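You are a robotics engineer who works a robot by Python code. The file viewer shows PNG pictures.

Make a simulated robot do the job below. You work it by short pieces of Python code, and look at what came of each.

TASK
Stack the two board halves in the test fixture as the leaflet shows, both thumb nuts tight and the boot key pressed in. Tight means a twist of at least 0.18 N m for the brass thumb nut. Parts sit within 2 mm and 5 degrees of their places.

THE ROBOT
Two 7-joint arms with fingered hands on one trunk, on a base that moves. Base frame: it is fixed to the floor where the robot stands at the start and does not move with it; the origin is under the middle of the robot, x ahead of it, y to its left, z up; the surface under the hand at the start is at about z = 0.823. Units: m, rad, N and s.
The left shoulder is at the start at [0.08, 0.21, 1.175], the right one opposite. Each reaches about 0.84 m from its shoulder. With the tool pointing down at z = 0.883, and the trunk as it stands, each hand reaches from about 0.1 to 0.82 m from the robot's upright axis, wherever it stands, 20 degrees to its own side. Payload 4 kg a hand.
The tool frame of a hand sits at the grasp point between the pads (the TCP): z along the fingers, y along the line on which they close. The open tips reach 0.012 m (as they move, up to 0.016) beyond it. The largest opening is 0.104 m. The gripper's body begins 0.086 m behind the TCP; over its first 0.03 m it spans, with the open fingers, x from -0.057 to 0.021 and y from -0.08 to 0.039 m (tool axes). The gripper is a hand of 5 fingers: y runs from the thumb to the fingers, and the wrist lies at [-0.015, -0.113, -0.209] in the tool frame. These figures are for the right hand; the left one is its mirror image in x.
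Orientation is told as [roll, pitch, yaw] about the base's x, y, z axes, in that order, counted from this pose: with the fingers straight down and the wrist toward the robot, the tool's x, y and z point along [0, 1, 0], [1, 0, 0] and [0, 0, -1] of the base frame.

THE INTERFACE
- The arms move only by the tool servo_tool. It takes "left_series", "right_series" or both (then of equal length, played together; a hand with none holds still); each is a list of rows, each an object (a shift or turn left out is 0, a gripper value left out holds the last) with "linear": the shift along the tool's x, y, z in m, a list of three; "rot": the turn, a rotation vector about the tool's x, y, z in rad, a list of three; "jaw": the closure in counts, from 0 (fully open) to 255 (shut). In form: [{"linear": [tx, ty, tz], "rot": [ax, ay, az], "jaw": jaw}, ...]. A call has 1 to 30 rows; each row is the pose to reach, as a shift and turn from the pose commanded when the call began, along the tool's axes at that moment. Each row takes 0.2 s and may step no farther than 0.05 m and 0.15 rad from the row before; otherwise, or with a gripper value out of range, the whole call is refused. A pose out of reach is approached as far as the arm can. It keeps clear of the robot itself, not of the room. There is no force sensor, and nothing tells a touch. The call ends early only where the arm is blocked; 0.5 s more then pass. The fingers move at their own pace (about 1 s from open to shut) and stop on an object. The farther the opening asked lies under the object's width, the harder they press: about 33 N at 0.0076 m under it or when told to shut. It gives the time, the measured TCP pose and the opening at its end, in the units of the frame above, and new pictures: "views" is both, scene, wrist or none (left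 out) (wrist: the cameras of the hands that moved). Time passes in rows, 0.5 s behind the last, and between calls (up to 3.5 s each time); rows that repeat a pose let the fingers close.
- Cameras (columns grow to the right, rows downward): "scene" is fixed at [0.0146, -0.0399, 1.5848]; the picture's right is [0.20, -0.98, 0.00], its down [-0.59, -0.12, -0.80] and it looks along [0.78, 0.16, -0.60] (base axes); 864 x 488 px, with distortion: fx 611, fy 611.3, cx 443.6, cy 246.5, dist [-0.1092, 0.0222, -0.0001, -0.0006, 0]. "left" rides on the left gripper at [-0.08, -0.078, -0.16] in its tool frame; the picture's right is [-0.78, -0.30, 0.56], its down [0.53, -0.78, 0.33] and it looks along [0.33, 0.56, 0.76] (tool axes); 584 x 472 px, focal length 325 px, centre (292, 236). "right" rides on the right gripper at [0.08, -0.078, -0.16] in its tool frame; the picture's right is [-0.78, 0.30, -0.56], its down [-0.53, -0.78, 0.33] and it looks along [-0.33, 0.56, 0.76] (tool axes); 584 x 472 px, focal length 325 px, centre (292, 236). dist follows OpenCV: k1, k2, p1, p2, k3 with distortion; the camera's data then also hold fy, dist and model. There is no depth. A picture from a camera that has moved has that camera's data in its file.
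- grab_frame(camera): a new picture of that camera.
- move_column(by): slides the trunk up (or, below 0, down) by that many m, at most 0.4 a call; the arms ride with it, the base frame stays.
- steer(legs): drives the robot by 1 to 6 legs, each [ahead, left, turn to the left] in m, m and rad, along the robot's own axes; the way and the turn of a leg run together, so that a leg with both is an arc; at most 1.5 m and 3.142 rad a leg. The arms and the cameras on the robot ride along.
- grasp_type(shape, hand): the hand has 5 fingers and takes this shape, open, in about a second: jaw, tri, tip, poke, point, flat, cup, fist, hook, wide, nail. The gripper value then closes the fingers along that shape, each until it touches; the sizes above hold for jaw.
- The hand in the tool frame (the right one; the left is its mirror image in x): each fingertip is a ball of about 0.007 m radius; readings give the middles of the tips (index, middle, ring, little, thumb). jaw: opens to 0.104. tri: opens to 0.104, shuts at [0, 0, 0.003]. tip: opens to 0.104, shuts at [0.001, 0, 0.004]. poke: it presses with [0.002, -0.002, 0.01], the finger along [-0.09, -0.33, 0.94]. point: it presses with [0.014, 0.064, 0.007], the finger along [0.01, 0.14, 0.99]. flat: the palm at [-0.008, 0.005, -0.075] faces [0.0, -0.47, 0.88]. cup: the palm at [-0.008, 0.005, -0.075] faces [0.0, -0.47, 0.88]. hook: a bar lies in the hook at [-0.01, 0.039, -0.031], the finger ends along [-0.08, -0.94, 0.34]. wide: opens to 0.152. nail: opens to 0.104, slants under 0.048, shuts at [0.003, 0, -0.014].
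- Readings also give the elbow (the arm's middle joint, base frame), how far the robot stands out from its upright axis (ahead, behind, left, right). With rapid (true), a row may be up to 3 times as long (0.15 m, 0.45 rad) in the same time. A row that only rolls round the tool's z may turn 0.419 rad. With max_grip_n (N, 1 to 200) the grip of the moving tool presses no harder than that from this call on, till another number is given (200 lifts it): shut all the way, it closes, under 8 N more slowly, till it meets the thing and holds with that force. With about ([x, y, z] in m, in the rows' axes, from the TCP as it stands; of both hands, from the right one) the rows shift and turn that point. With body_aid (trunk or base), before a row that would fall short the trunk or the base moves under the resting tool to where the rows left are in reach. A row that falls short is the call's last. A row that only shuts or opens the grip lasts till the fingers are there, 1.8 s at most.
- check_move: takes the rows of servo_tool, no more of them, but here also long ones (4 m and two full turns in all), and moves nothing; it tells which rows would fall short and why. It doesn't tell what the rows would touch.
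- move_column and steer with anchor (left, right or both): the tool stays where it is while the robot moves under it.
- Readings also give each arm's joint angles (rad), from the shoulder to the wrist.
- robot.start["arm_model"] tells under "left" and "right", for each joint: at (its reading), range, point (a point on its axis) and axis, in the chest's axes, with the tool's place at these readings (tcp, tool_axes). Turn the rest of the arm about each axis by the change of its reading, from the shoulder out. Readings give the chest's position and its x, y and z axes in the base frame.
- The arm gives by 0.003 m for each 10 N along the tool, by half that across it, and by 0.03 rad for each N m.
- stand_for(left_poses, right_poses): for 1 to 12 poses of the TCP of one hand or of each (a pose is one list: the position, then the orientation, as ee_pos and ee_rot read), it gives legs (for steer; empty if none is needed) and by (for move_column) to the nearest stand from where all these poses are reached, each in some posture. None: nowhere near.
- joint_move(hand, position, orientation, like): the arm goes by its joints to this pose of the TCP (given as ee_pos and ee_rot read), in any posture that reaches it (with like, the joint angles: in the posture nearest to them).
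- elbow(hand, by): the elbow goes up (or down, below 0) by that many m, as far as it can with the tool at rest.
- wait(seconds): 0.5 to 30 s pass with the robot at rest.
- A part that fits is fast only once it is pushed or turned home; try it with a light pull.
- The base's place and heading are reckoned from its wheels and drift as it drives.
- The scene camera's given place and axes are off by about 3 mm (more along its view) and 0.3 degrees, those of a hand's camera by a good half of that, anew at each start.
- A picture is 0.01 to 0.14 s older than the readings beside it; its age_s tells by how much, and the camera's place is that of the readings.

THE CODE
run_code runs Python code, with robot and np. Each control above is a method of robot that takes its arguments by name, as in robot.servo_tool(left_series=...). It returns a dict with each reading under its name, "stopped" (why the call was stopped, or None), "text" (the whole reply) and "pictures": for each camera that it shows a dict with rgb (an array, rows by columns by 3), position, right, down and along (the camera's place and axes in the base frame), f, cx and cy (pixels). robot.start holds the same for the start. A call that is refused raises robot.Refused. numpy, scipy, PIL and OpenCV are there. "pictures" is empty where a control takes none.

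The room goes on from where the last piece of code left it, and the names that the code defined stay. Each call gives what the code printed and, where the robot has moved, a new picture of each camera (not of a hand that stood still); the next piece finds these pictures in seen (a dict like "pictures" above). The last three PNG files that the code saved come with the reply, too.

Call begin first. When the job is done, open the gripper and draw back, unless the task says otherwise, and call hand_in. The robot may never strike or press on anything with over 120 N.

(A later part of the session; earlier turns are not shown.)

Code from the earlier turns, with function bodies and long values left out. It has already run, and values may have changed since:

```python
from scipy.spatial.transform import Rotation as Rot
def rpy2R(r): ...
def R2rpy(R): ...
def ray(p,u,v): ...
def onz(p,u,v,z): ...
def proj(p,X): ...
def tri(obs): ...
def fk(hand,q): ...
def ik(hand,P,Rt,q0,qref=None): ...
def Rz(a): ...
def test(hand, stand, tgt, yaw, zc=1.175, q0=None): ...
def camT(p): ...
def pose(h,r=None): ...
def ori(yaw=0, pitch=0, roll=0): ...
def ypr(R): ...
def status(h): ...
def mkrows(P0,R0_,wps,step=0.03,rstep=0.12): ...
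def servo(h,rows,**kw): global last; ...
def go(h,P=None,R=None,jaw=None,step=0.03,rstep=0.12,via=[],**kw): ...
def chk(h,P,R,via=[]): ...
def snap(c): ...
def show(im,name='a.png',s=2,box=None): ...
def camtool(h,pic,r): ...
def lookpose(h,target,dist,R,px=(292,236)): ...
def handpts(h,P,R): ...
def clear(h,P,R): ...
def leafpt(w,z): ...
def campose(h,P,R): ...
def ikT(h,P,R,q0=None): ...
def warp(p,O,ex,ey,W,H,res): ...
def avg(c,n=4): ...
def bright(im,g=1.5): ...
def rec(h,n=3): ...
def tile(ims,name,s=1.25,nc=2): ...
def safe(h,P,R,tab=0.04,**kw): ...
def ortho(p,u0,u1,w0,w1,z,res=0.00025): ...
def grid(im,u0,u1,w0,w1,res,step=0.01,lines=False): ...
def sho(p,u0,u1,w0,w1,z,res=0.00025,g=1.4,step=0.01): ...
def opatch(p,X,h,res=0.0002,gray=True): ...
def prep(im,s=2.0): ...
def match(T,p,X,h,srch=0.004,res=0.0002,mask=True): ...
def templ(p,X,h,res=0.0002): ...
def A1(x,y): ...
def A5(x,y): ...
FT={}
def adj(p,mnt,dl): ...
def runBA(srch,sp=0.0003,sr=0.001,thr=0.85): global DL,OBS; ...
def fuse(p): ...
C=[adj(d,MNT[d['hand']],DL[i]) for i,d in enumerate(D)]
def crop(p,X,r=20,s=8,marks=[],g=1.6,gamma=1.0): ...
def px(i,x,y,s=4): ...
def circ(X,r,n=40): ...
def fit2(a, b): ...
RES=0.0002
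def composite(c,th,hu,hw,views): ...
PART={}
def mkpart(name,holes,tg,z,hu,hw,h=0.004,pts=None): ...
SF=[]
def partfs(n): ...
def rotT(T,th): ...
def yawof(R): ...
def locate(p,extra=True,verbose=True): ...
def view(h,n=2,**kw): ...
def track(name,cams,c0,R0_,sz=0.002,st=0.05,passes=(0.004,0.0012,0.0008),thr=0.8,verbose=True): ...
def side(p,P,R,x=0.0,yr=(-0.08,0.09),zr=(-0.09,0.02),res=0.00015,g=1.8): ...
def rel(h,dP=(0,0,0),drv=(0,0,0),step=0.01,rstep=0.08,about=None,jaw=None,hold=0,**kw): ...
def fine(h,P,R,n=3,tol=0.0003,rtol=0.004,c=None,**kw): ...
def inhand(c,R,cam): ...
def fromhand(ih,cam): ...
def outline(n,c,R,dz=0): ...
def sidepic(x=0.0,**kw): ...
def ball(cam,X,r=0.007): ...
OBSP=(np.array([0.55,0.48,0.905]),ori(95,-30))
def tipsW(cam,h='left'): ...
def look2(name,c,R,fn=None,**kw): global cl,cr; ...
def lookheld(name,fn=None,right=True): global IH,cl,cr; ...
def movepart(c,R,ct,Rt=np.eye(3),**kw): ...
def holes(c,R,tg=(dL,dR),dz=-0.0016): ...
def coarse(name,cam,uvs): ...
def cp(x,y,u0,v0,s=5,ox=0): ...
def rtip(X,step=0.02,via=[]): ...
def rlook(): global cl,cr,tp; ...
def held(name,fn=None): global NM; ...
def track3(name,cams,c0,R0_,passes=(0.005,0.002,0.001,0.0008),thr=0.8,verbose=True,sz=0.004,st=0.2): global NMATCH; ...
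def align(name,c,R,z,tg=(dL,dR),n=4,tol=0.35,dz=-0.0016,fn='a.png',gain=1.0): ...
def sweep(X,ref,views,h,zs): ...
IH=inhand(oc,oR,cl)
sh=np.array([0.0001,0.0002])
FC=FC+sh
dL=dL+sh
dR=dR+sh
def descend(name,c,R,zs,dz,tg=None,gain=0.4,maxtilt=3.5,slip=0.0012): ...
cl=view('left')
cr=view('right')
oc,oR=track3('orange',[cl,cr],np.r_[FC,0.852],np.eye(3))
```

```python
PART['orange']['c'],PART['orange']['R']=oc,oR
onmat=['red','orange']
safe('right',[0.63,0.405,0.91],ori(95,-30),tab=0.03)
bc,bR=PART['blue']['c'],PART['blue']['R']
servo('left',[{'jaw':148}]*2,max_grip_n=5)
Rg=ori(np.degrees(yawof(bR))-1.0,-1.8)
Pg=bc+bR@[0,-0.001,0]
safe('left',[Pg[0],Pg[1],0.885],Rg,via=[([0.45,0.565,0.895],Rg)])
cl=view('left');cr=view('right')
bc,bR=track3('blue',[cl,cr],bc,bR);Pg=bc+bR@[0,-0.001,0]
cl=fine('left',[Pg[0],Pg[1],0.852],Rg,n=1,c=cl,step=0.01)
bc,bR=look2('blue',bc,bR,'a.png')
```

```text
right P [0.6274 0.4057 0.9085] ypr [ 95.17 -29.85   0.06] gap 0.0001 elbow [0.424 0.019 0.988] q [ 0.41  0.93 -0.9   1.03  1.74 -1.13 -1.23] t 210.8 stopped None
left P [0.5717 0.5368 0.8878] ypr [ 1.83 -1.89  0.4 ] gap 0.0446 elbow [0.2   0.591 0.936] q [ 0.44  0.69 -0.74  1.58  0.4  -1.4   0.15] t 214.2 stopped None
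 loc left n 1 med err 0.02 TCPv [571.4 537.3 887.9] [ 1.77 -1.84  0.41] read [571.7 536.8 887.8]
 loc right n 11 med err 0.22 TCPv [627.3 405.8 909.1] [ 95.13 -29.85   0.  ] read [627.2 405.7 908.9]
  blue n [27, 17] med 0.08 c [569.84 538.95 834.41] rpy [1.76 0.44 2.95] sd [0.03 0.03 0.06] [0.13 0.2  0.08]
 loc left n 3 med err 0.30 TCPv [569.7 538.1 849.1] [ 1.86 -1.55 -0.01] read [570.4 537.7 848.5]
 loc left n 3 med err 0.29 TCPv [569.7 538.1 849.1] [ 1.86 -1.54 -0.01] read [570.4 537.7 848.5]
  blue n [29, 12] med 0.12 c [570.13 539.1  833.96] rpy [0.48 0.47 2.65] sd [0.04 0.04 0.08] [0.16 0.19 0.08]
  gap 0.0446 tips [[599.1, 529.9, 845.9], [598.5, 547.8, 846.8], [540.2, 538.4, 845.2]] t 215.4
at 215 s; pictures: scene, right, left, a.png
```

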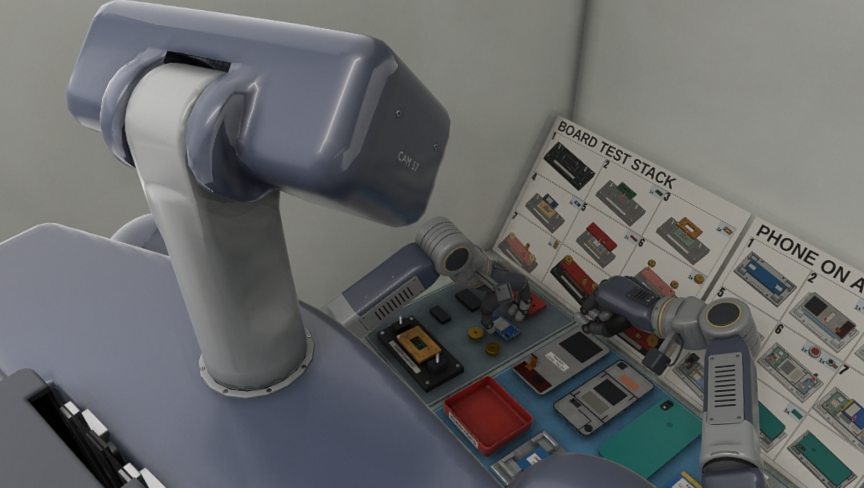

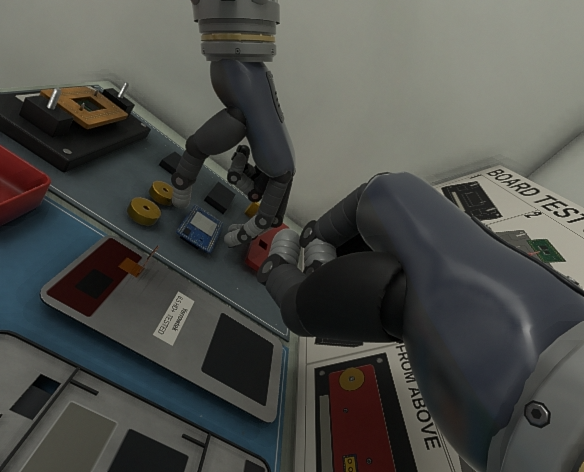

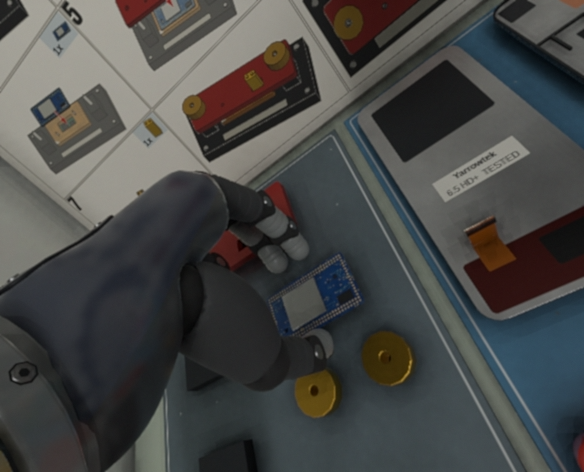

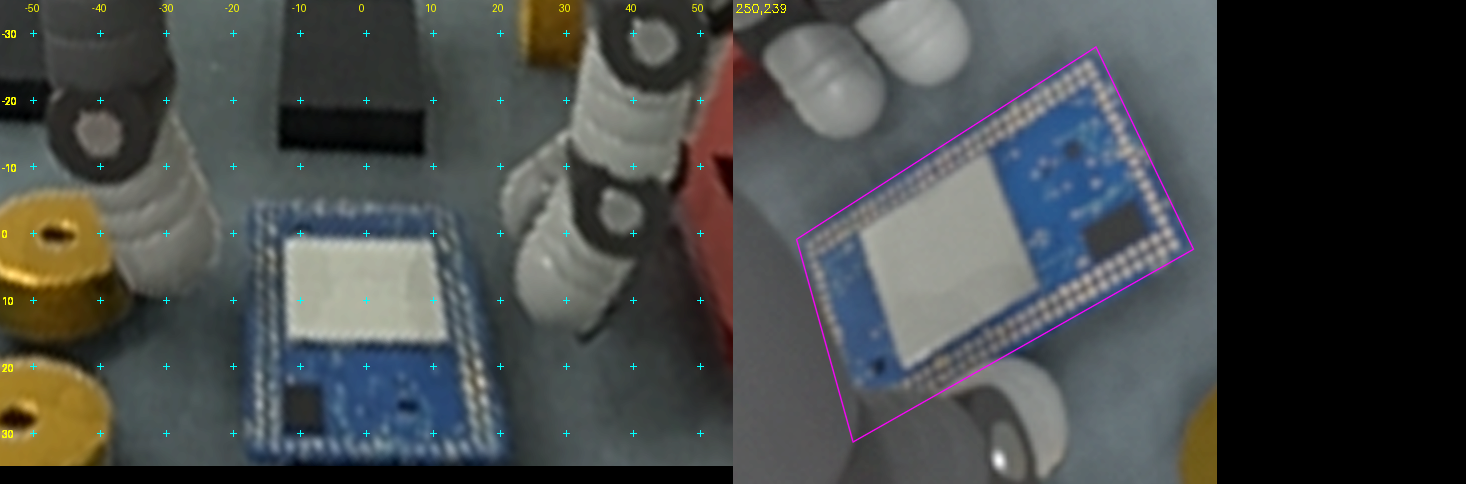

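```python
onmat=['red','orange','blue']
def addfeat(cam,X,h):
    X=np.array(X);SF.append((X,templ(cam,X,h).astype(np.float32),h))
addfeat(C[11],[0.6895,0.4835,0.8230],0.005)
NUTF=[(FT[k]['X'].copy(),FT[k]['T'],FT[k]['h']) for k in ('nA','nB')]
SF+=NUTF
bc,bR=PART['blue']['c'],PART['blue']['R'];Pg=bc+bR@[0,-0.001,0]
cl=view('left')
cl=fine('left',[Pg[0],Pg[1],0.8392],Rg,n=1,c=cl,step=0.004)
cl=fine('left',[Pg[0],Pg[1],0.8365],Rg,n=3,c=cl,step=0.004,tol=0.0006,rtol=0.008)
onmat=['red','orange']
servo('left',[{'jaw':160}]*2)
bc,bR=look2('blue',bc,bR,'a.png')
```

```text
loc left n 9 med err 0.28 TCPv [569.3 537.8 849.5] [ 1.85 -1.55 -0.  ] read [570.4 537.7 848.5]
 loc left n 8 med err 0.25 TCPv [568.3 539.2 838.2] [ 1.33 -1.85 -0.4 ] read [568.5 539.4 838.1]
 loc left n 8 med err 0.23 TCPv [570.9 538.1 837.3] [ 1.91 -2.03  0.02] read [571.2 537.3 837.1]
 loc left n 8 med err 0.31 TCPv [570.4 538.3 836.5] [ 1.92 -1.66  0.27] read [571.  538.  837.3]
 loc left n 3 med err 0.16 TCPv [570.5 537.7 836.7] [ 1.85 -1.61  0.28] read [570.3 538.4 836.6]
  blue n [23, 17] med 0.09 c [571.76 538.73 833.98] rpy [1.41 0.09 0.95] sd [0.04 0.04 0.06] [0.13 0.18 0.08]
  gap 0.038 tips [[598.4, 530.2, 832.8], [597.0, 547.5, 832.6], [543.7, 536.7, 833.0]] t 218.5
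at 218 s; pictures: scene, left, a.png
```

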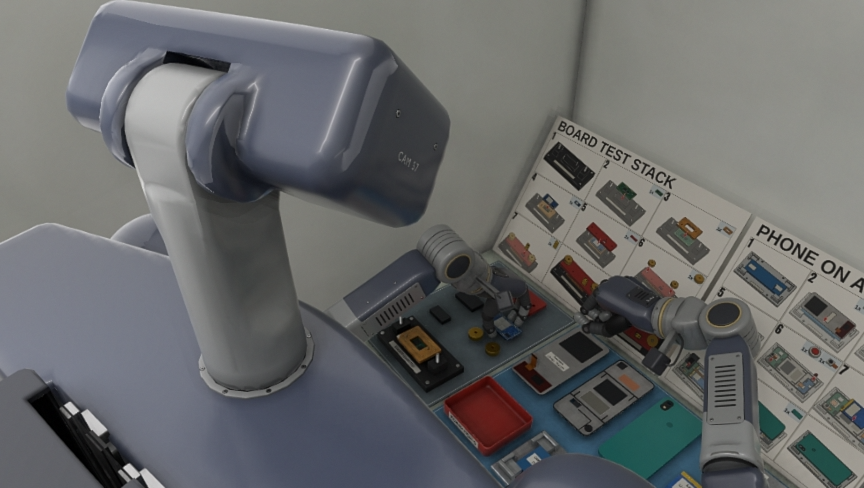

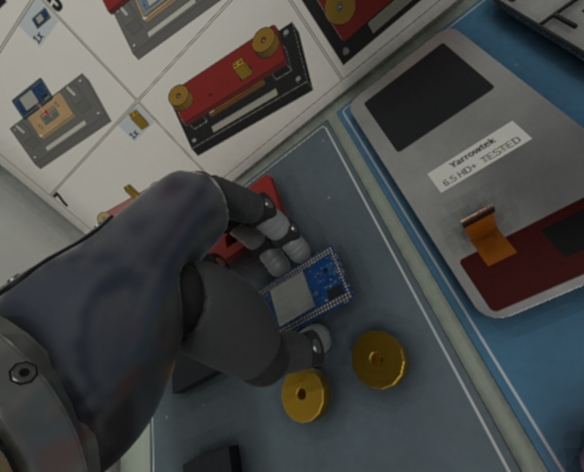

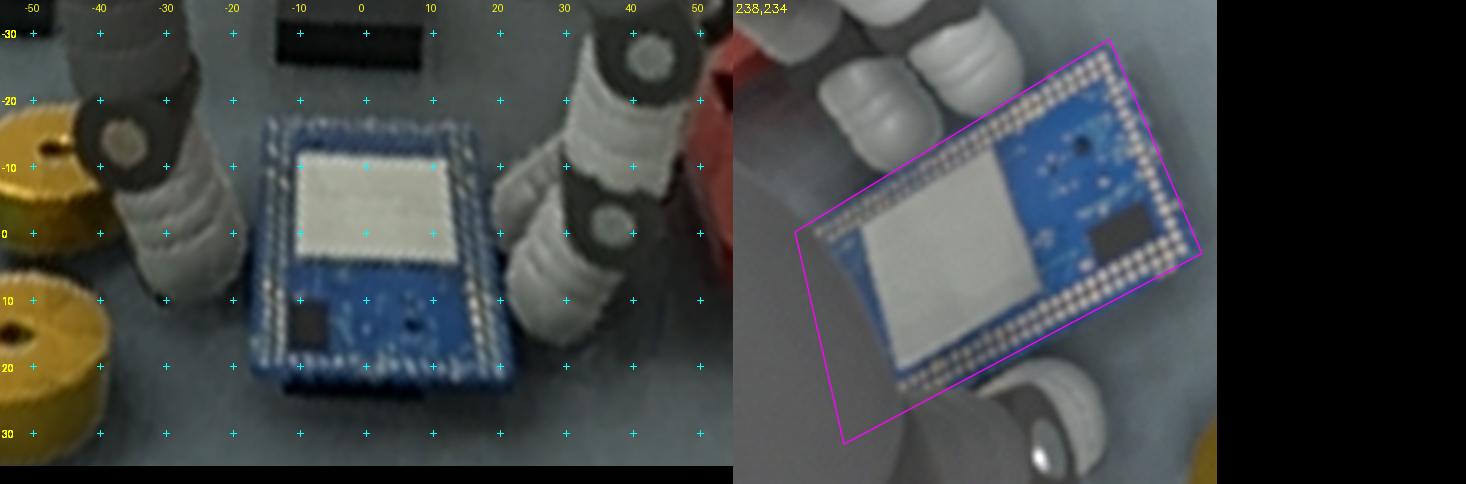

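```python
q=PART['blue'];B=prep(q['tex']).astype(np.float32);nu,nw=B.shape[0]//2,B.shape[1]//2;fs=[];h=0.0035;n=int(round(h/RES))
for a in np.linspace(-0.0142,0.0142,7):
    for b in [-0.027,-0.023,-0.019,-0.015,-0.0125,0.0235,0.027]:
        y,x=nu-int(round(a/RES)),nw-int(round(b/RES));T=B[y-n:y+n+1,x-n:x+n+1].copy()
        gy,gx=np.gradient(T,axis=(0,1));e=np.linalg.eigvalsh(np.array([[(gx*gx).mean(),(gx*gy).mean()],[(gx*gy).mean(),(gy*gy).mean()]]))
        if e[0]>0.25 and e[0]/e[1]>0.12: fs.append((np.array([(nu-y)*RES,(nw-x)*RES,0]),T,h))
q['fs']=fs;print(len(fs))
bc,bR=track3('blue',[cl,cr],bc,bR)
servo('left',[{'jaw':177}]*2)
bc,bR=look2('blue',bc,bR)
servo('left',[{'jaw':192}]*2)
bc,bR=look2('blue',bc,bR,'a.png');IH=inhand(bc,bR,cl)
assert np.degrees(np.arccos(bR[2,2]))<5
rel('left',[0,0,0.0025],step=0.002)
bc,bR=lookheld('blue')
for i in range(3):
    last=robot.wait(seconds=1.3)
    bc,bR=lookheld('blue','b.png')
```

```text
48
  blue n [36, 30] med 0.07 c [571.87 538.75 833.51] rpy [0.25 0.12 0.69] sd [0.03 0.03 0.07] [0.17 0.14 0.08]
 loc left n 3 med err 0.15 TCPv [570.  537.6 836.7] [ 1.81 -1.43  0.25] read [569.8 538.3 836.5]
  blue n [35, 25] med 0.08 c [570.43 538.28 833.65] rpy [ 0.04 -0.81  2.9 ] sd [0.04 0.03 0.1 ] [0.27 0.16 0.1 ]
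  gap 0.0331 tips [[593.6, 530.2, 833.7], [593.2, 546.1, 833.3], [545.9, 536.9, 833.2]] t 219.6
 loc left n 3 med err 0.16 TCPv [570.1 537.6 836.6] [ 1.82 -1.54  0.3 ] read [569.8 538.3 836.5]
  blue n [35, 25] med 0.07 c [570.42 538.12 833.56] rpy [ 0.33 -0.3   2.97] sd [0.04 0.03 0.11] [0.27 0.17 0.1 ]
  gap 0.0321 tips [[593.6, 530.2, 833.5], [593.2, 546.1, 833.2], [545.9, 536.9, 833.0]] t 220.1
 loc left n 3 med err 0.34 TCPv [570.8 538.4 838.6] [ 1.88 -1.52  0.31] read [572.7 537.9 837.9]
  blue n [35, 29] med 0.08 c [571.17 538.87 835.71] rpy [ 1.56 -0.36  2.97] sd [0.04 0.03 0.1 ] [0.26 0.16 0.1 ]
  gap 0.0316 in hand [0.41 0.27 2.95] [1.28 1.16 1.08] t 221.0
 loc left n 3 med err 0.35 TCPv [570.5 538.5 838.8] [ 1.88 -1.52  0.3 ] read [572.2 537.9 837.9]
  blue n [35, 21] med 0.09 c [570.76 538.85 835.99] rpy [ 1.77 -0.22  3.  ] sd [0.05 0.03 0.12] [0.29 0.18 0.11]
  gap 0.0316 in hand [0.37 0.22 2.77] [1.5  1.31 1.11] t 222.3
 loc left n 3 med err 0.48 TCPv [570.5 538.5 838.8] [ 1.87 -1.53  0.3 ] read [572.2 537.9 837.9]
  blue n [35, 22] med 0.08 c [570.77 538.88 835.93] rpy [ 1.53 -0.24  2.94] sd [0.05 0.03 0.11] [0.28 0.18 0.1 ]
  gap 0.0316 in hand [0.38 0.24 2.87] [1.26 1.29 1.06] t 223.6
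 loc left n 3 med err 0.45 TCPv [570.5 538.5 838.8] [ 1.87 -1.53  0.3 ] read [572.2 537.9 837.9]
  blue n [35, 19] med 0.08 c [570.78 538.83 836.01] rpy [ 1.62 -0.22  2.96] sd [0.05 0.03 0.12] [0.3  0.18 0.11]
  gap 0.0316 in hand [0.35 0.2  2.76] [1.35 1.31 1.08] t 224.9
at 225 s; pictures: scene, left, a.png, b.png
```

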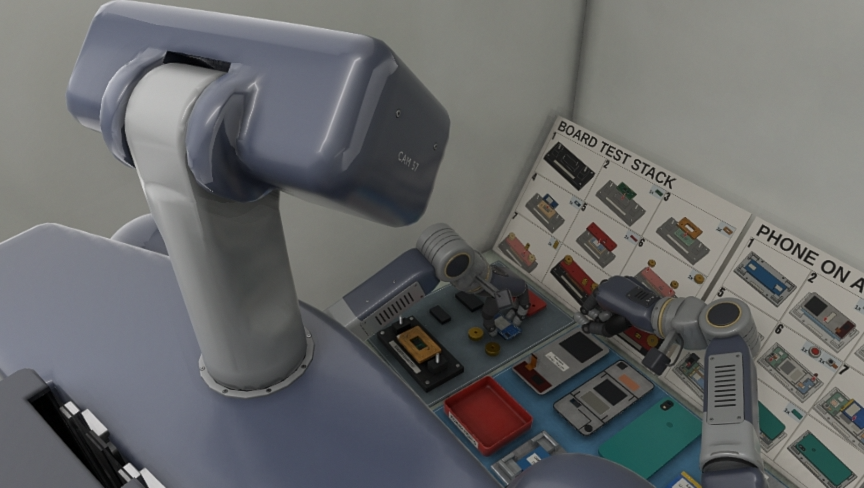

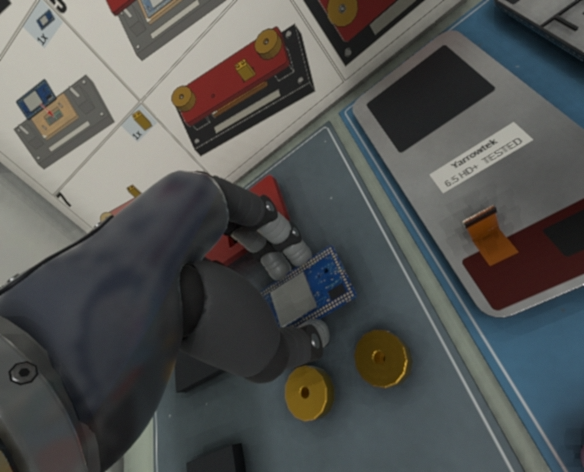

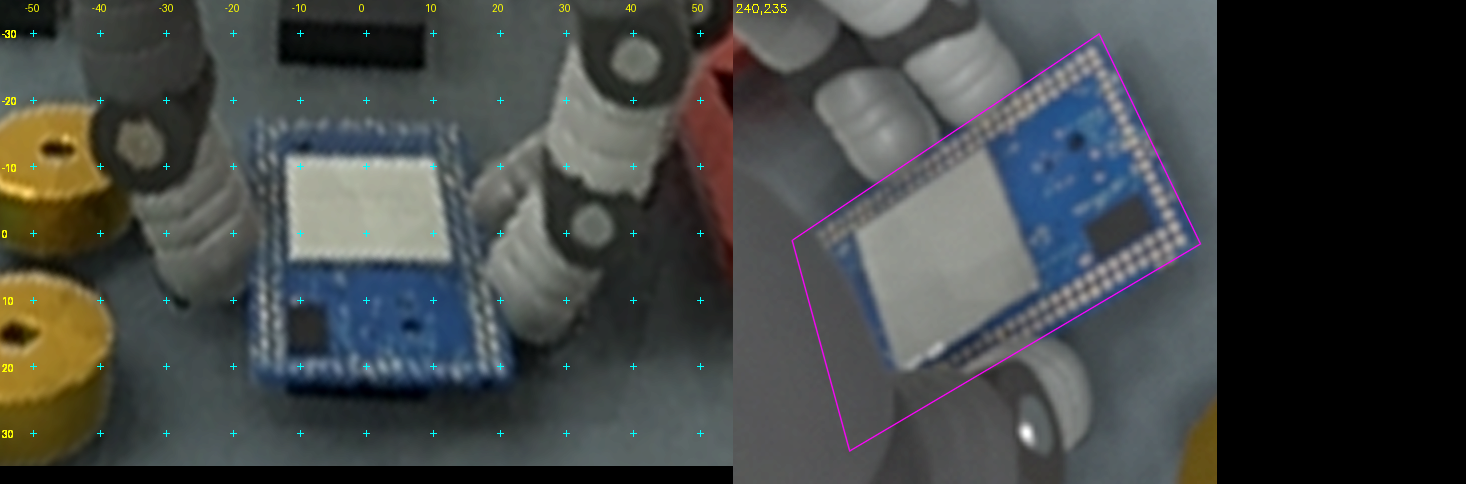

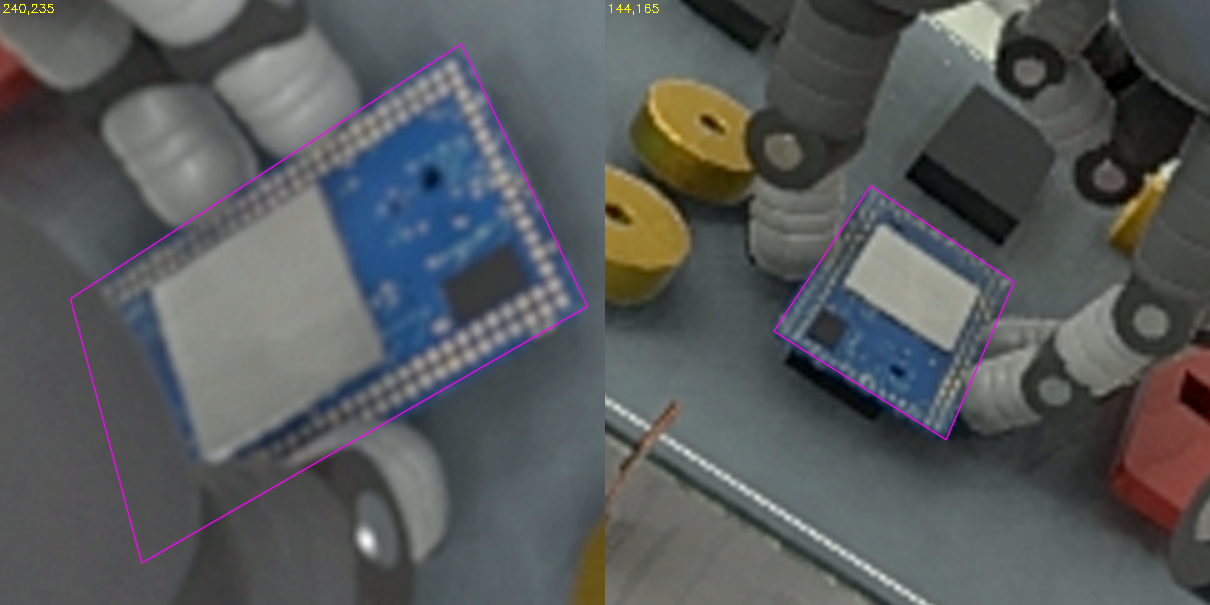

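```python
onmat=['red']
rel('left',[0,0,0.012],step=0.004);bc,bR=lookheld('blue');assert NMATCH>15
rel('left',[-0.002,0,0.025],step=0.005);bc,bR=lookheld('blue');assert NMATCH>15
movepart(bc,bR,[0.48,0.572,0.876],step=0.007,rstep=0.02);bc,bR=lookheld('blue');assert NMATCH>15
movepart(bc,bR,np.r_[FC,0.873],step=0.007)
safe('right',*OBSP,tab=0.03,step=0.015)
bc,bR=lookheld('blue','a.png');assert NMATCH>15
print(holes(bc,bR,(dL,dR)))
```

```text
loc left n 4 med err 0.23 TCPv [569.8 537.3 851.2] [ 1.83 -1.62  0.26] read [569.1 537.  850.7]
  blue n [35, 13] med 0.08 c [570.15 538.44 848.39] rpy [-2.46 -0.01  1.39] sd [0.05 0.03 0.12] [0.28 0.17 0.11]
  gap 0.0312 in hand [1.14 0.3  2.79] [-2.74  1.61 -0.45] t 225.8
 loc left n 3 med err 0.18 TCPv [567.2 537.4 876.2] [ 1.87 -1.62  0.26] read [567.5 537.3 875.4]
  blue n [33, 9] med 0.07 c [567.4  537.94 873.44] rpy [-2.46 -0.11  3.18] sd [0.06 0.03 0.14] [0.32 0.19 0.11]
  gap 0.0311 in hand [0.51 0.12 2.8 ] [-2.68  1.51  1.31] t 227.4
 loc left n 12 med err 0.12 TCPv [479.6 572.2 878.2] [-1.24 -1.54  2.31] read [479.8 572.3 877.3]
  blue n [35, 9] med 0.06 c [479.45 572.3  876.14] rpy [ 1.86 -0.23  1.05] sd [0.05 0.03 0.12] [0.31 0.17 0.1 ]
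  gap 0.0333 in hand [ 0.01 -0.25  2.07] [-0.39  1.41  2.24] t 230.6
right P [0.552  0.4816 0.9067] ypr [ 95.17 -29.74  -0.  ] gap 0.0001 elbow [0.418 0.038 0.97 ] q [ 0.33  0.86 -1.02  1.24  1.6  -0.91 -0.99] t 234.8 stopped None
 loc left n 16 med err 0.11 TCPv [420.8 576.9 874.8] [-2.52 -1.3   0.82] read [421.2 576.8 874.8]
  blue n [35, 27] med 0.06 c [420.78 577.54 872.42] rpy [ 0.37 -0.24 -1.53] sd [0.04 0.02 0.08] [0.22 0.13 0.09]
  gap 0.0327 in hand [ 0.63 -0.15  2.41] [-0.43  1.08  0.98] t 234.8
[array([2.56, 1.13]), array([1.38, 0.78])]
at 235 s; pictures: scene, right, left, a.png
```

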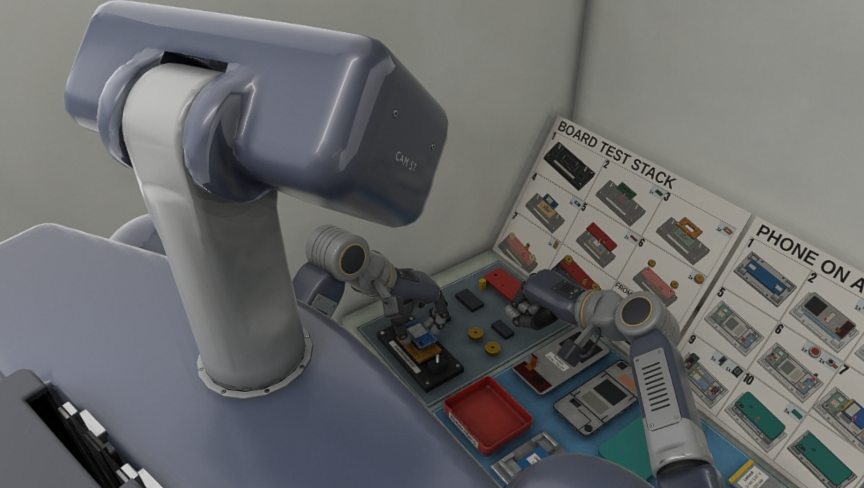

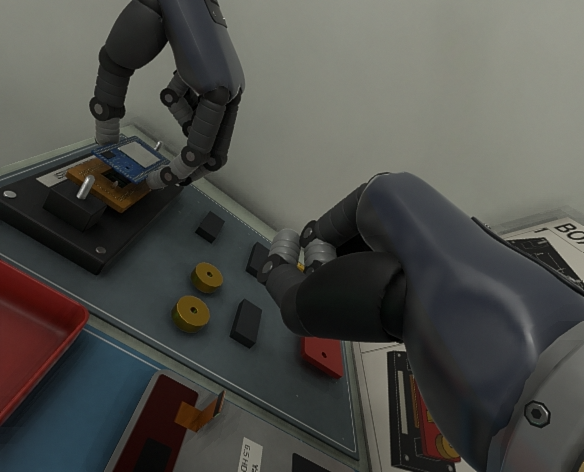

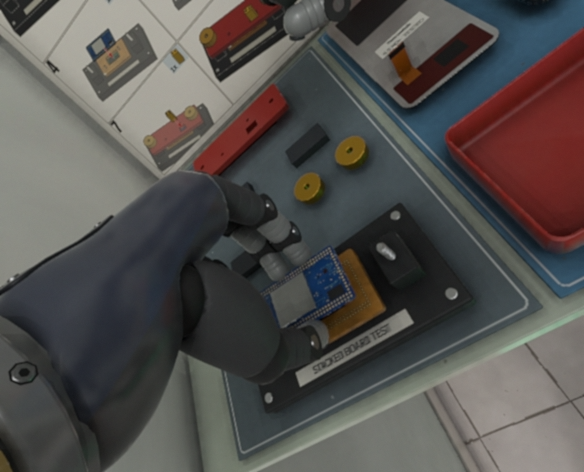

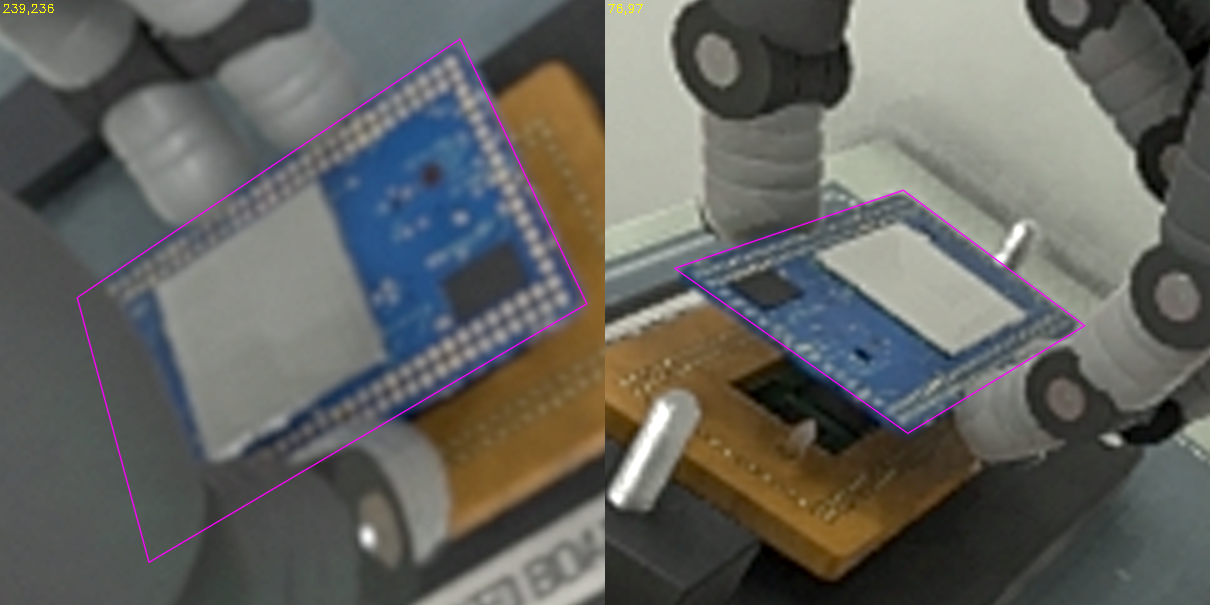

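```python
rel('left',[-0.0019,-0.0009,-0.007],Rot.from_matrix(bR.T).as_rotvec(),about=bc,step=0.003)
bc,bR=lookheld('blue');print(holes(bc,bR,(dL,dR)))
bc,bR=align('blue',bc,bR,0.8617,tg=(dL,dR),gain=0.6,n=5,tol=0.45)
```

```text
loc left n 17 med err 0.16 TCPv [419.  574.7 867.9] [-1.34 -0.94  0.36] read [419.7 573.3 867.2]
  blue n [35, 28] med 0.07 c [419.69 575.14 864.78] rpy [-1.11  1.05 -0.7 ] sd [0.03 0.02 0.04] [0.11 0.12 0.07]
  gap 0.0305 in hand [0.44 0.63 3.1 ] [-1.47  1.99  0.63] t 235.7
[array([ 1.09, -1.44]), array([ 0.57, -1.6 ])]
 loc left n 16 med err 0.13 TCPv [417.1 578.  864.9] [-0.22 -2.23  1.35] read [417.9 578.1 864.3]
  blue n [35, 29] med 0.07 c [417.84 578.52 861.85] rpy [-0.12 -0.2   0.54] sd [0.03 0.02 0.05] [0.14 0.13 0.08]
  gap 0.0305 in hand [0.45 0.63 3.08] [-1.44  2.04  0.72] t 236.3
   holes [array([-1.22,  1.78]), array([-0.8 ,  1.92])]
 loc left n 16 med err 0.19 TCPv [417.6 576.4 864.4] [-0.76 -1.83  1.65] read [417.7 576.5 864.5]
  blue n [35, 26] med 0.08 c [418.4  576.94 861.23] rpy [ 0.24  0.18 -0.08] sd [0.04 0.02 0.08] [0.22 0.14 0.09]
  gap 0.0305 in hand [0.45 0.69 3.16] [-1.39  2.03  0.62] t 236.7
   holes [array([-0.43,  0.31]), array([-0.49,  0.29])]
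 loc left n 16 med err 0.21 TCPv [417.9 576.1 864.5] [-0.76 -2.09  1.34] read [418.  576.2 864.8]
  blue n [35, 26] med 0.07 c [418.66 576.61 861.48] rpy [-0.01 -0.04 -0.08] sd [0.03 0.02 0.06] [0.14 0.13 0.08]
  gap 0.0305 in hand [0.44 0.67 3.1 ] [-1.33  2.07  0.63] t 237.2
   holes [array([-0.16, -0.02]), array([-0.22, -0.04])]
at 237 s; pictures: scene, left, a.png
```

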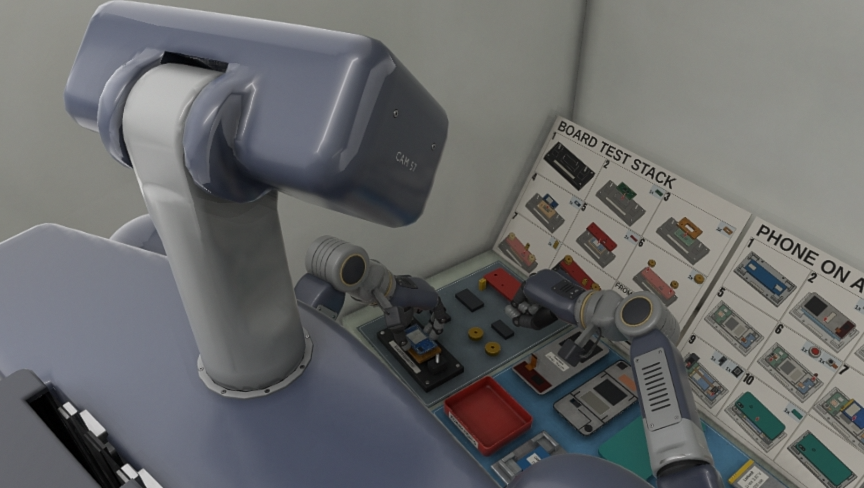

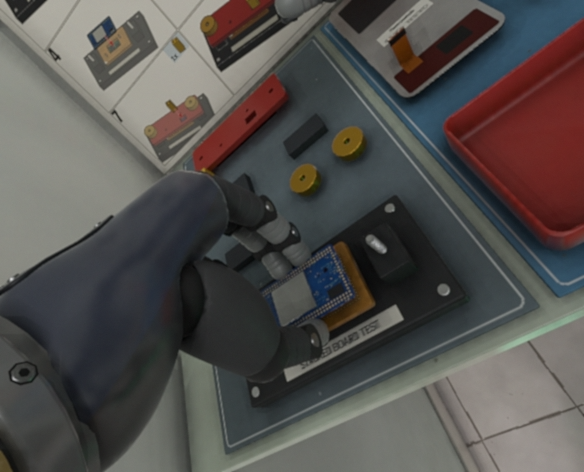

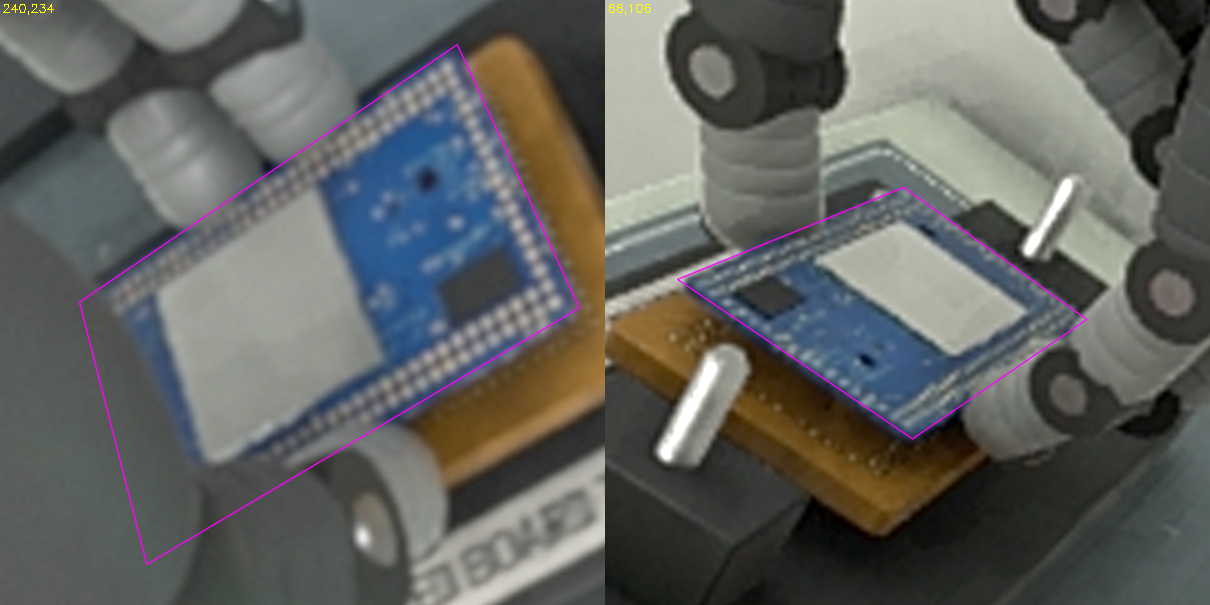

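```python
bc,bR=descend('blue',bc,bR,[0.8590,0.8575],-0.0016)
```

```text
loc left n 15 med err 0.14 TCPv [417.9 575.9 862.3] [-0.75 -2.18  1.36] read [417.6 575.3 861.8]
  blue n [35, 25] med 0.06 c [418.07 576.47 859.39] rpy [ 0.92 -1.08  0.44] sd [0.03 0.02 0.06] [0.15 0.13 0.08]
  gap 0.0314 in hand [0.51 0.08 2.88] [-0.4   1.12  1.17] t 238.0
   holes [array([-0.94, -0.22]), array([-0.59, -0.11])]
 loc left n 16 med err 0.14 TCPv [418.6 576.2 861.6] [-0.75 -1.91  0.97] read [418.3 576.  861.7]
  blue n [34, 33] med 0.08 c [418.58 576.69 859.05] rpy [ 2.2  -1.37  0.61] sd [0.03 0.02 0.04] [0.12 0.13 0.07]
  gap 0.0322 in hand [ 0.45 -0.14  2.53] [1.28 0.56 1.35] t 238.8
   holes [array([-0.5 , -0.02]), array([0.  , 0.17])]
at 239 s; pictures: scene, a.png
```

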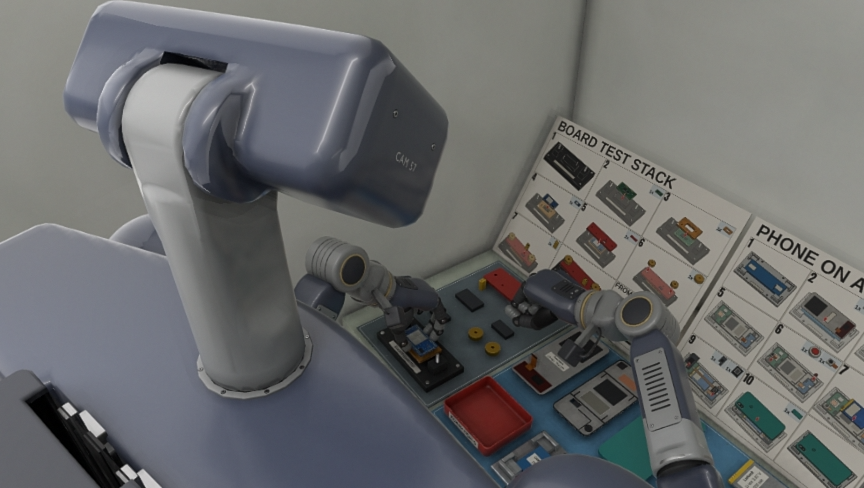

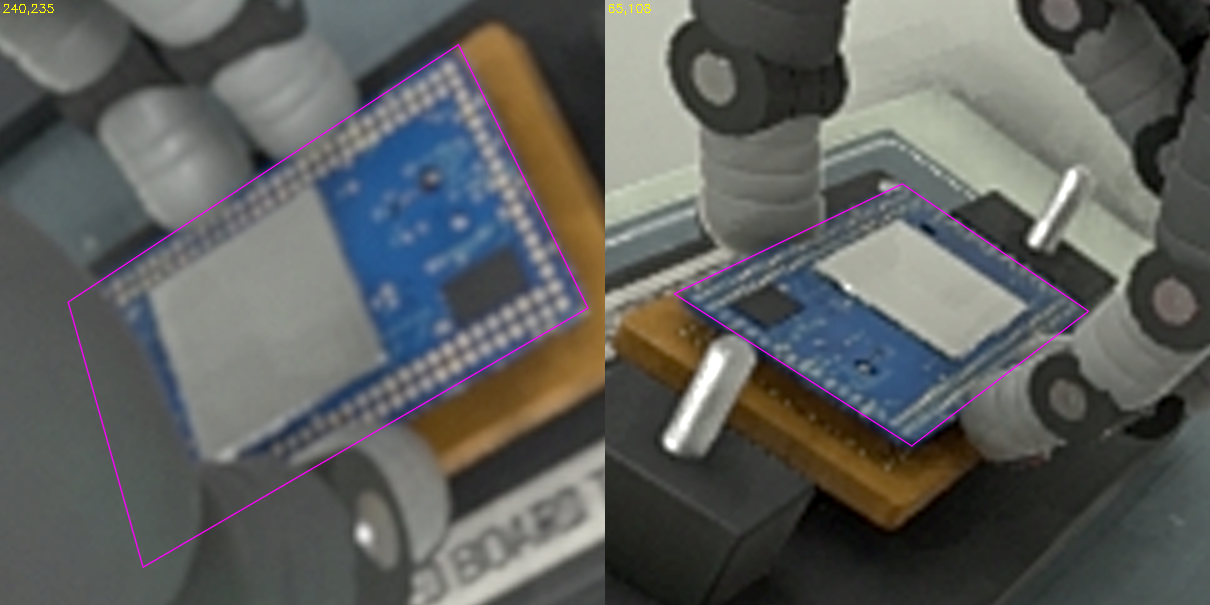

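```python
rel('left',[0.0002,0,-0.0012],[np.radians(-1.2),np.radians(0.3),np.radians(-0.3)],about=bc,step=0.001)
bc,bR=lookheld('blue','a.png');print(holes(bc,bR,(dL,dR)),[round((bc+bR@np.r_[t-FC,-.0016])[2]*1000,2) for t in (dL,dR)])
```

```text
loc left n 16 med err 0.13 TCPv [418.8 576.2 861.3] [-1.09 -1.56  0.15] read [418.4 576.1 861.4]
  blue n [33, 33] med 0.06 c [418.88 576.74 859.01] rpy [ 3.3  -0.91 -0.07] sd [0.02 0.02 0.04] [0.1  0.13 0.06]
  gap 0.0334 in hand [0.57 0.02 2.27] [3.18 0.65 1.02] t 239.5
[array([0.07, 0.15]), array([0.05, 0.21])] [np.float64(858.6), np.float64(856.29)]
at 240 s; pictures: scene, a.png
```

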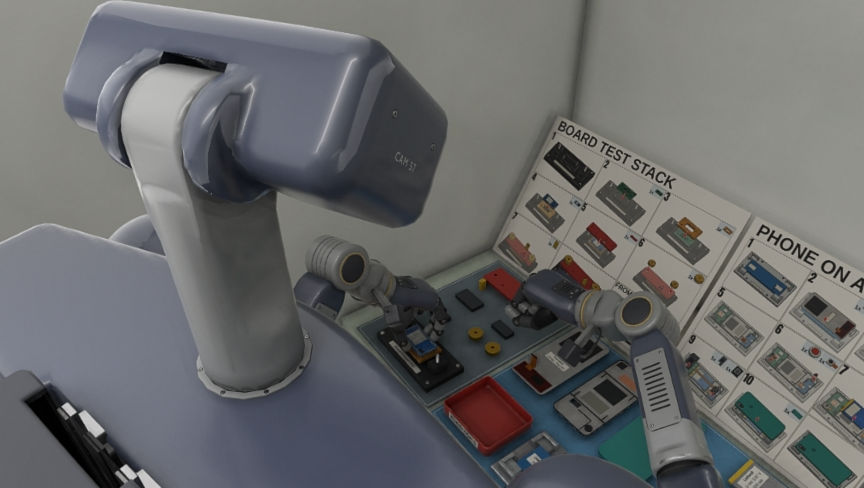

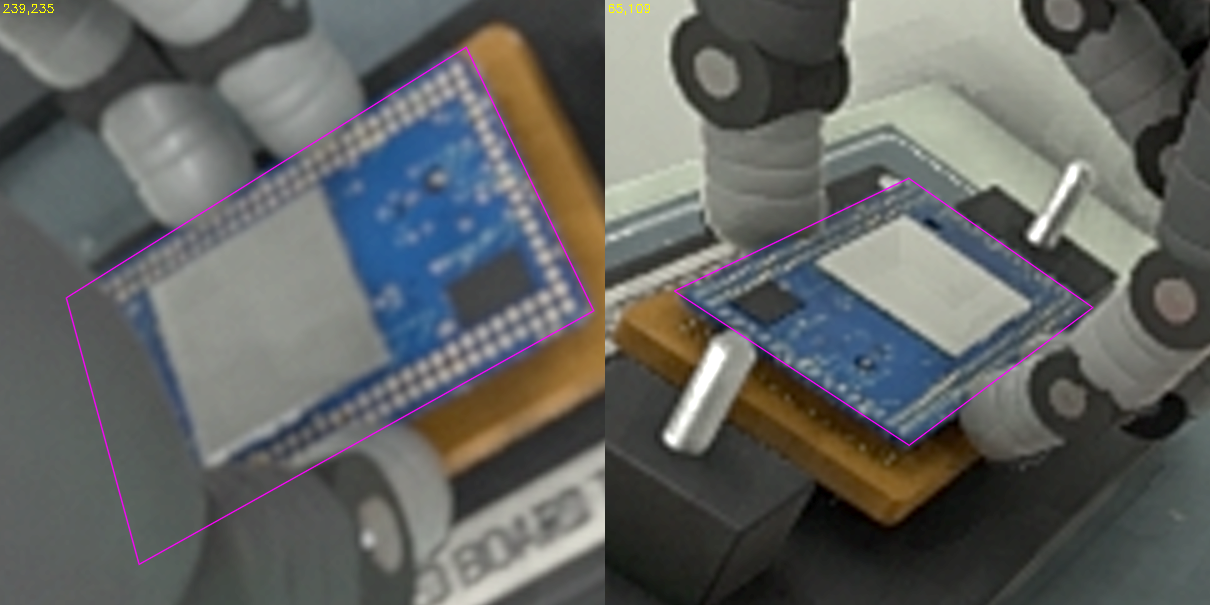

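```python
servo('left',[{'jaw':156}]*2)
cl=view('left');cr=view('right')
for z in (0.853,0.856):
    b2=track3('blue',[cl,cr],np.r_[FC,z],np.eye(3));print(holes(*b2,(dL,dR)))
tile([crop(k,np.r_[FC,0.855],60,5,[outline('blue',*b2)],gamma=.8) for k in (cl,cr)],'a.png',1)
```

```text
loc left n 16 med err 0.20 TCPv [418.8 575.9 859.2] [-0.99 -1.24 -0.18] read [418.8 575.4 858.4]
 loc right n 8 med err 0.15 TCPv [552.2 482.  907.2] [ 95.16 -29.82  -0.02] read [552.4 481.4 906.8]
  blue n [30, 19] med 0.05 c [418.77 576.69 852.52] rpy [-0.07  0.16  0.01] sd [0.04 0.02 0.09] [0.25 0.16 0.1 ]
[array([-0.09,  0.04]), array([-0.08,  0.04])]
  blue n [30, 19] med 0.05 c [418.77 576.69 852.52] rpy [-0.06  0.17  0.01] sd [0.04 0.02 0.09] [0.25 0.16 0.1 ]
[array([-0.09,  0.04]), array([-0.08,  0.04])]
at 241 s; pictures: scene, left, a.png
```

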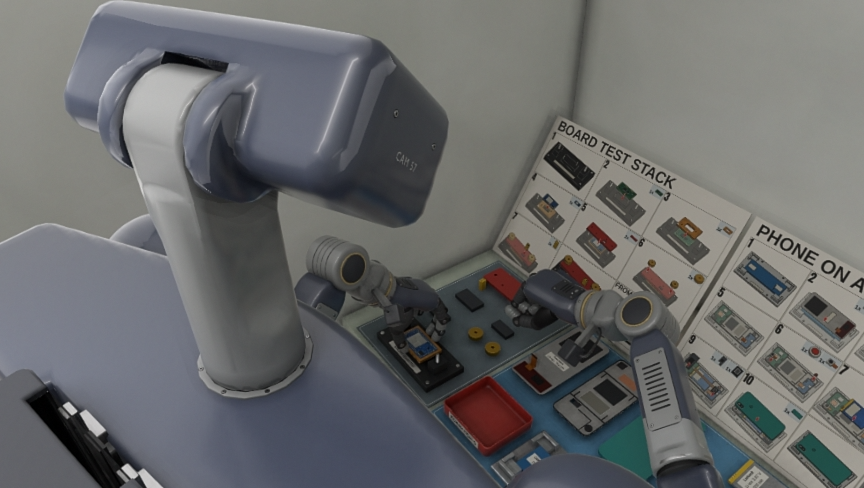

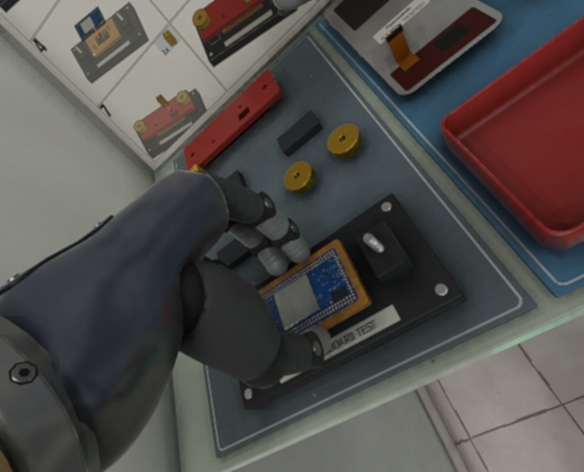

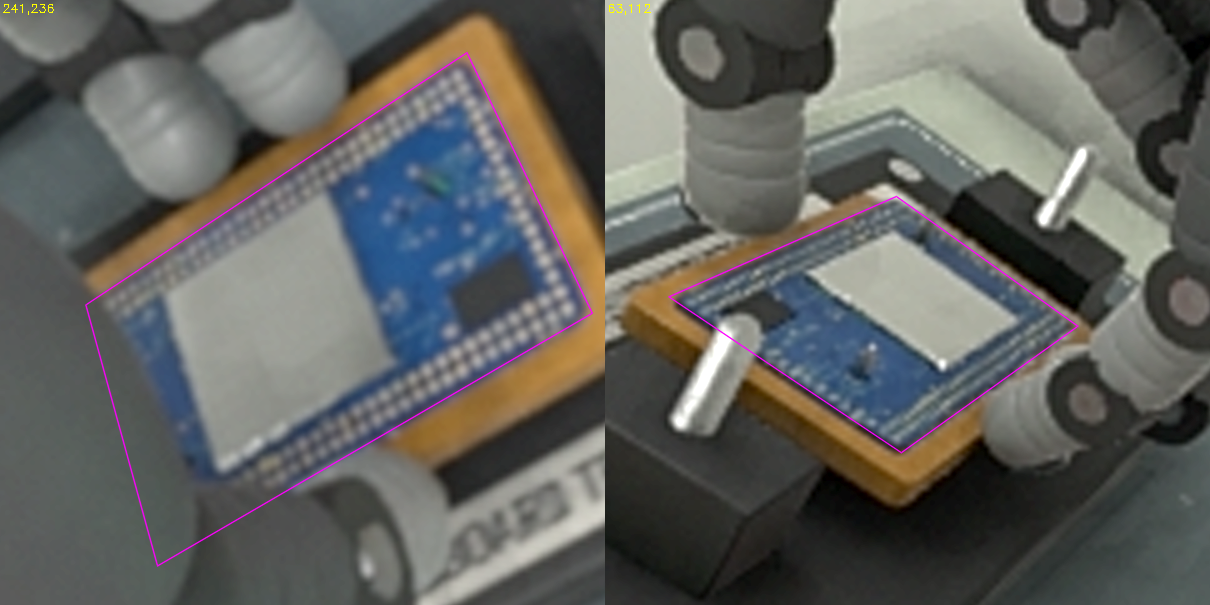

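```python
PART['blue']['c'],PART['blue']['R']=b2
rel('left',[0,0,0.035],step=0.006)
onmat=['red','blue']
cl=view('left');cr=view('right');track3('blue',[cl,cr],*b2);track3('orange',[cl,cr],oc,oR)
tile([crop(k,np.r_[FC,0.855],80,4,gamma=.8) for k in (cl,cr)],'b.png',1)
safe('right',[0.63,0.395,0.91],ori(95,-30),tab=0.03)
rc,rR=PART['red']['c'],PART['red']['R']
servo('left',[{'jaw':121}]*2,max_grip_n=10)
Rg=ori(-0.7,-1.5)
print(clear('left',[rc[0],rc[1],0.885],Rg))
go('left',[rc[0]-0.003,rc[1],0.885],Rg,via=[([0.52,0.59,0.90],Rg)]);status('left')
rc2,rR2=look2('red',rc,rR,'a.png',sz=0.0003,st=0.003)
```

```text
loc left n 22 med err 0.12 TCPv [417.9 576.3 893.3] [-1.01 -1.32 -0.07] read [418.4 577.1 892. ]
 loc right n 11 med err 0.16 TCPv [552.  482.  907.2] [ 95.15 -29.83  -0.02] read [552.3 481.4 906.8]
  blue n [32, 22] med 0.08 c [418.76 576.79 852.32] rpy [-0.25  0.36  0.08] sd [0.03 0.02 0.06] [0.16 0.16 0.07]
  orange n [0, 0] med 0.00 c [418.65 576.69 851.37] rpy [-0.22  0.26 -0.21] sd [5. 5. 4.] [11.46 11.46  5.73]
right P [0.6306 0.3934 0.912 ] ypr [ 94.65 -30.08   0.11] gap 0.0001 elbow [0.425 0.01  0.983] q [ 0.45  0.93 -0.91  1.04  1.75 -1.14 -1.23] t 243.7 stopped None
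{'leaf': 0.007, 'wall': 0.068, 'table': 0.047}
left P [0.6452 0.5961 0.8883] ypr [-1.14 -1.6  -0.11] gap 0.0537 elbow [0.248 0.613 0.981] q [ 0.37  0.92 -0.65  1.16  0.57 -1.24 -0.05] t 247.0 stopped None
 loc left n 8 med err 0.04 TCPv [644.3 596.3 888.9] [-1.05 -1.59 -0.06] read [645.2 596.1 888.3]
  red n [6, 6] med 0.05 c [646.25 596.8  838.48] rpy [-0.03 -0.02 -0.01] sd [0.06 0.06 0.1 ] [0.12 0.16 0.1 ]
  gap 0.0537 tips [[679.2, 586.1, 885.5], [678.4, 605.4, 885.5], [609.3, 596.6, 884.7]] t 247.0
at 247 s; pictures: scene, right, left, b.png, a.png
```

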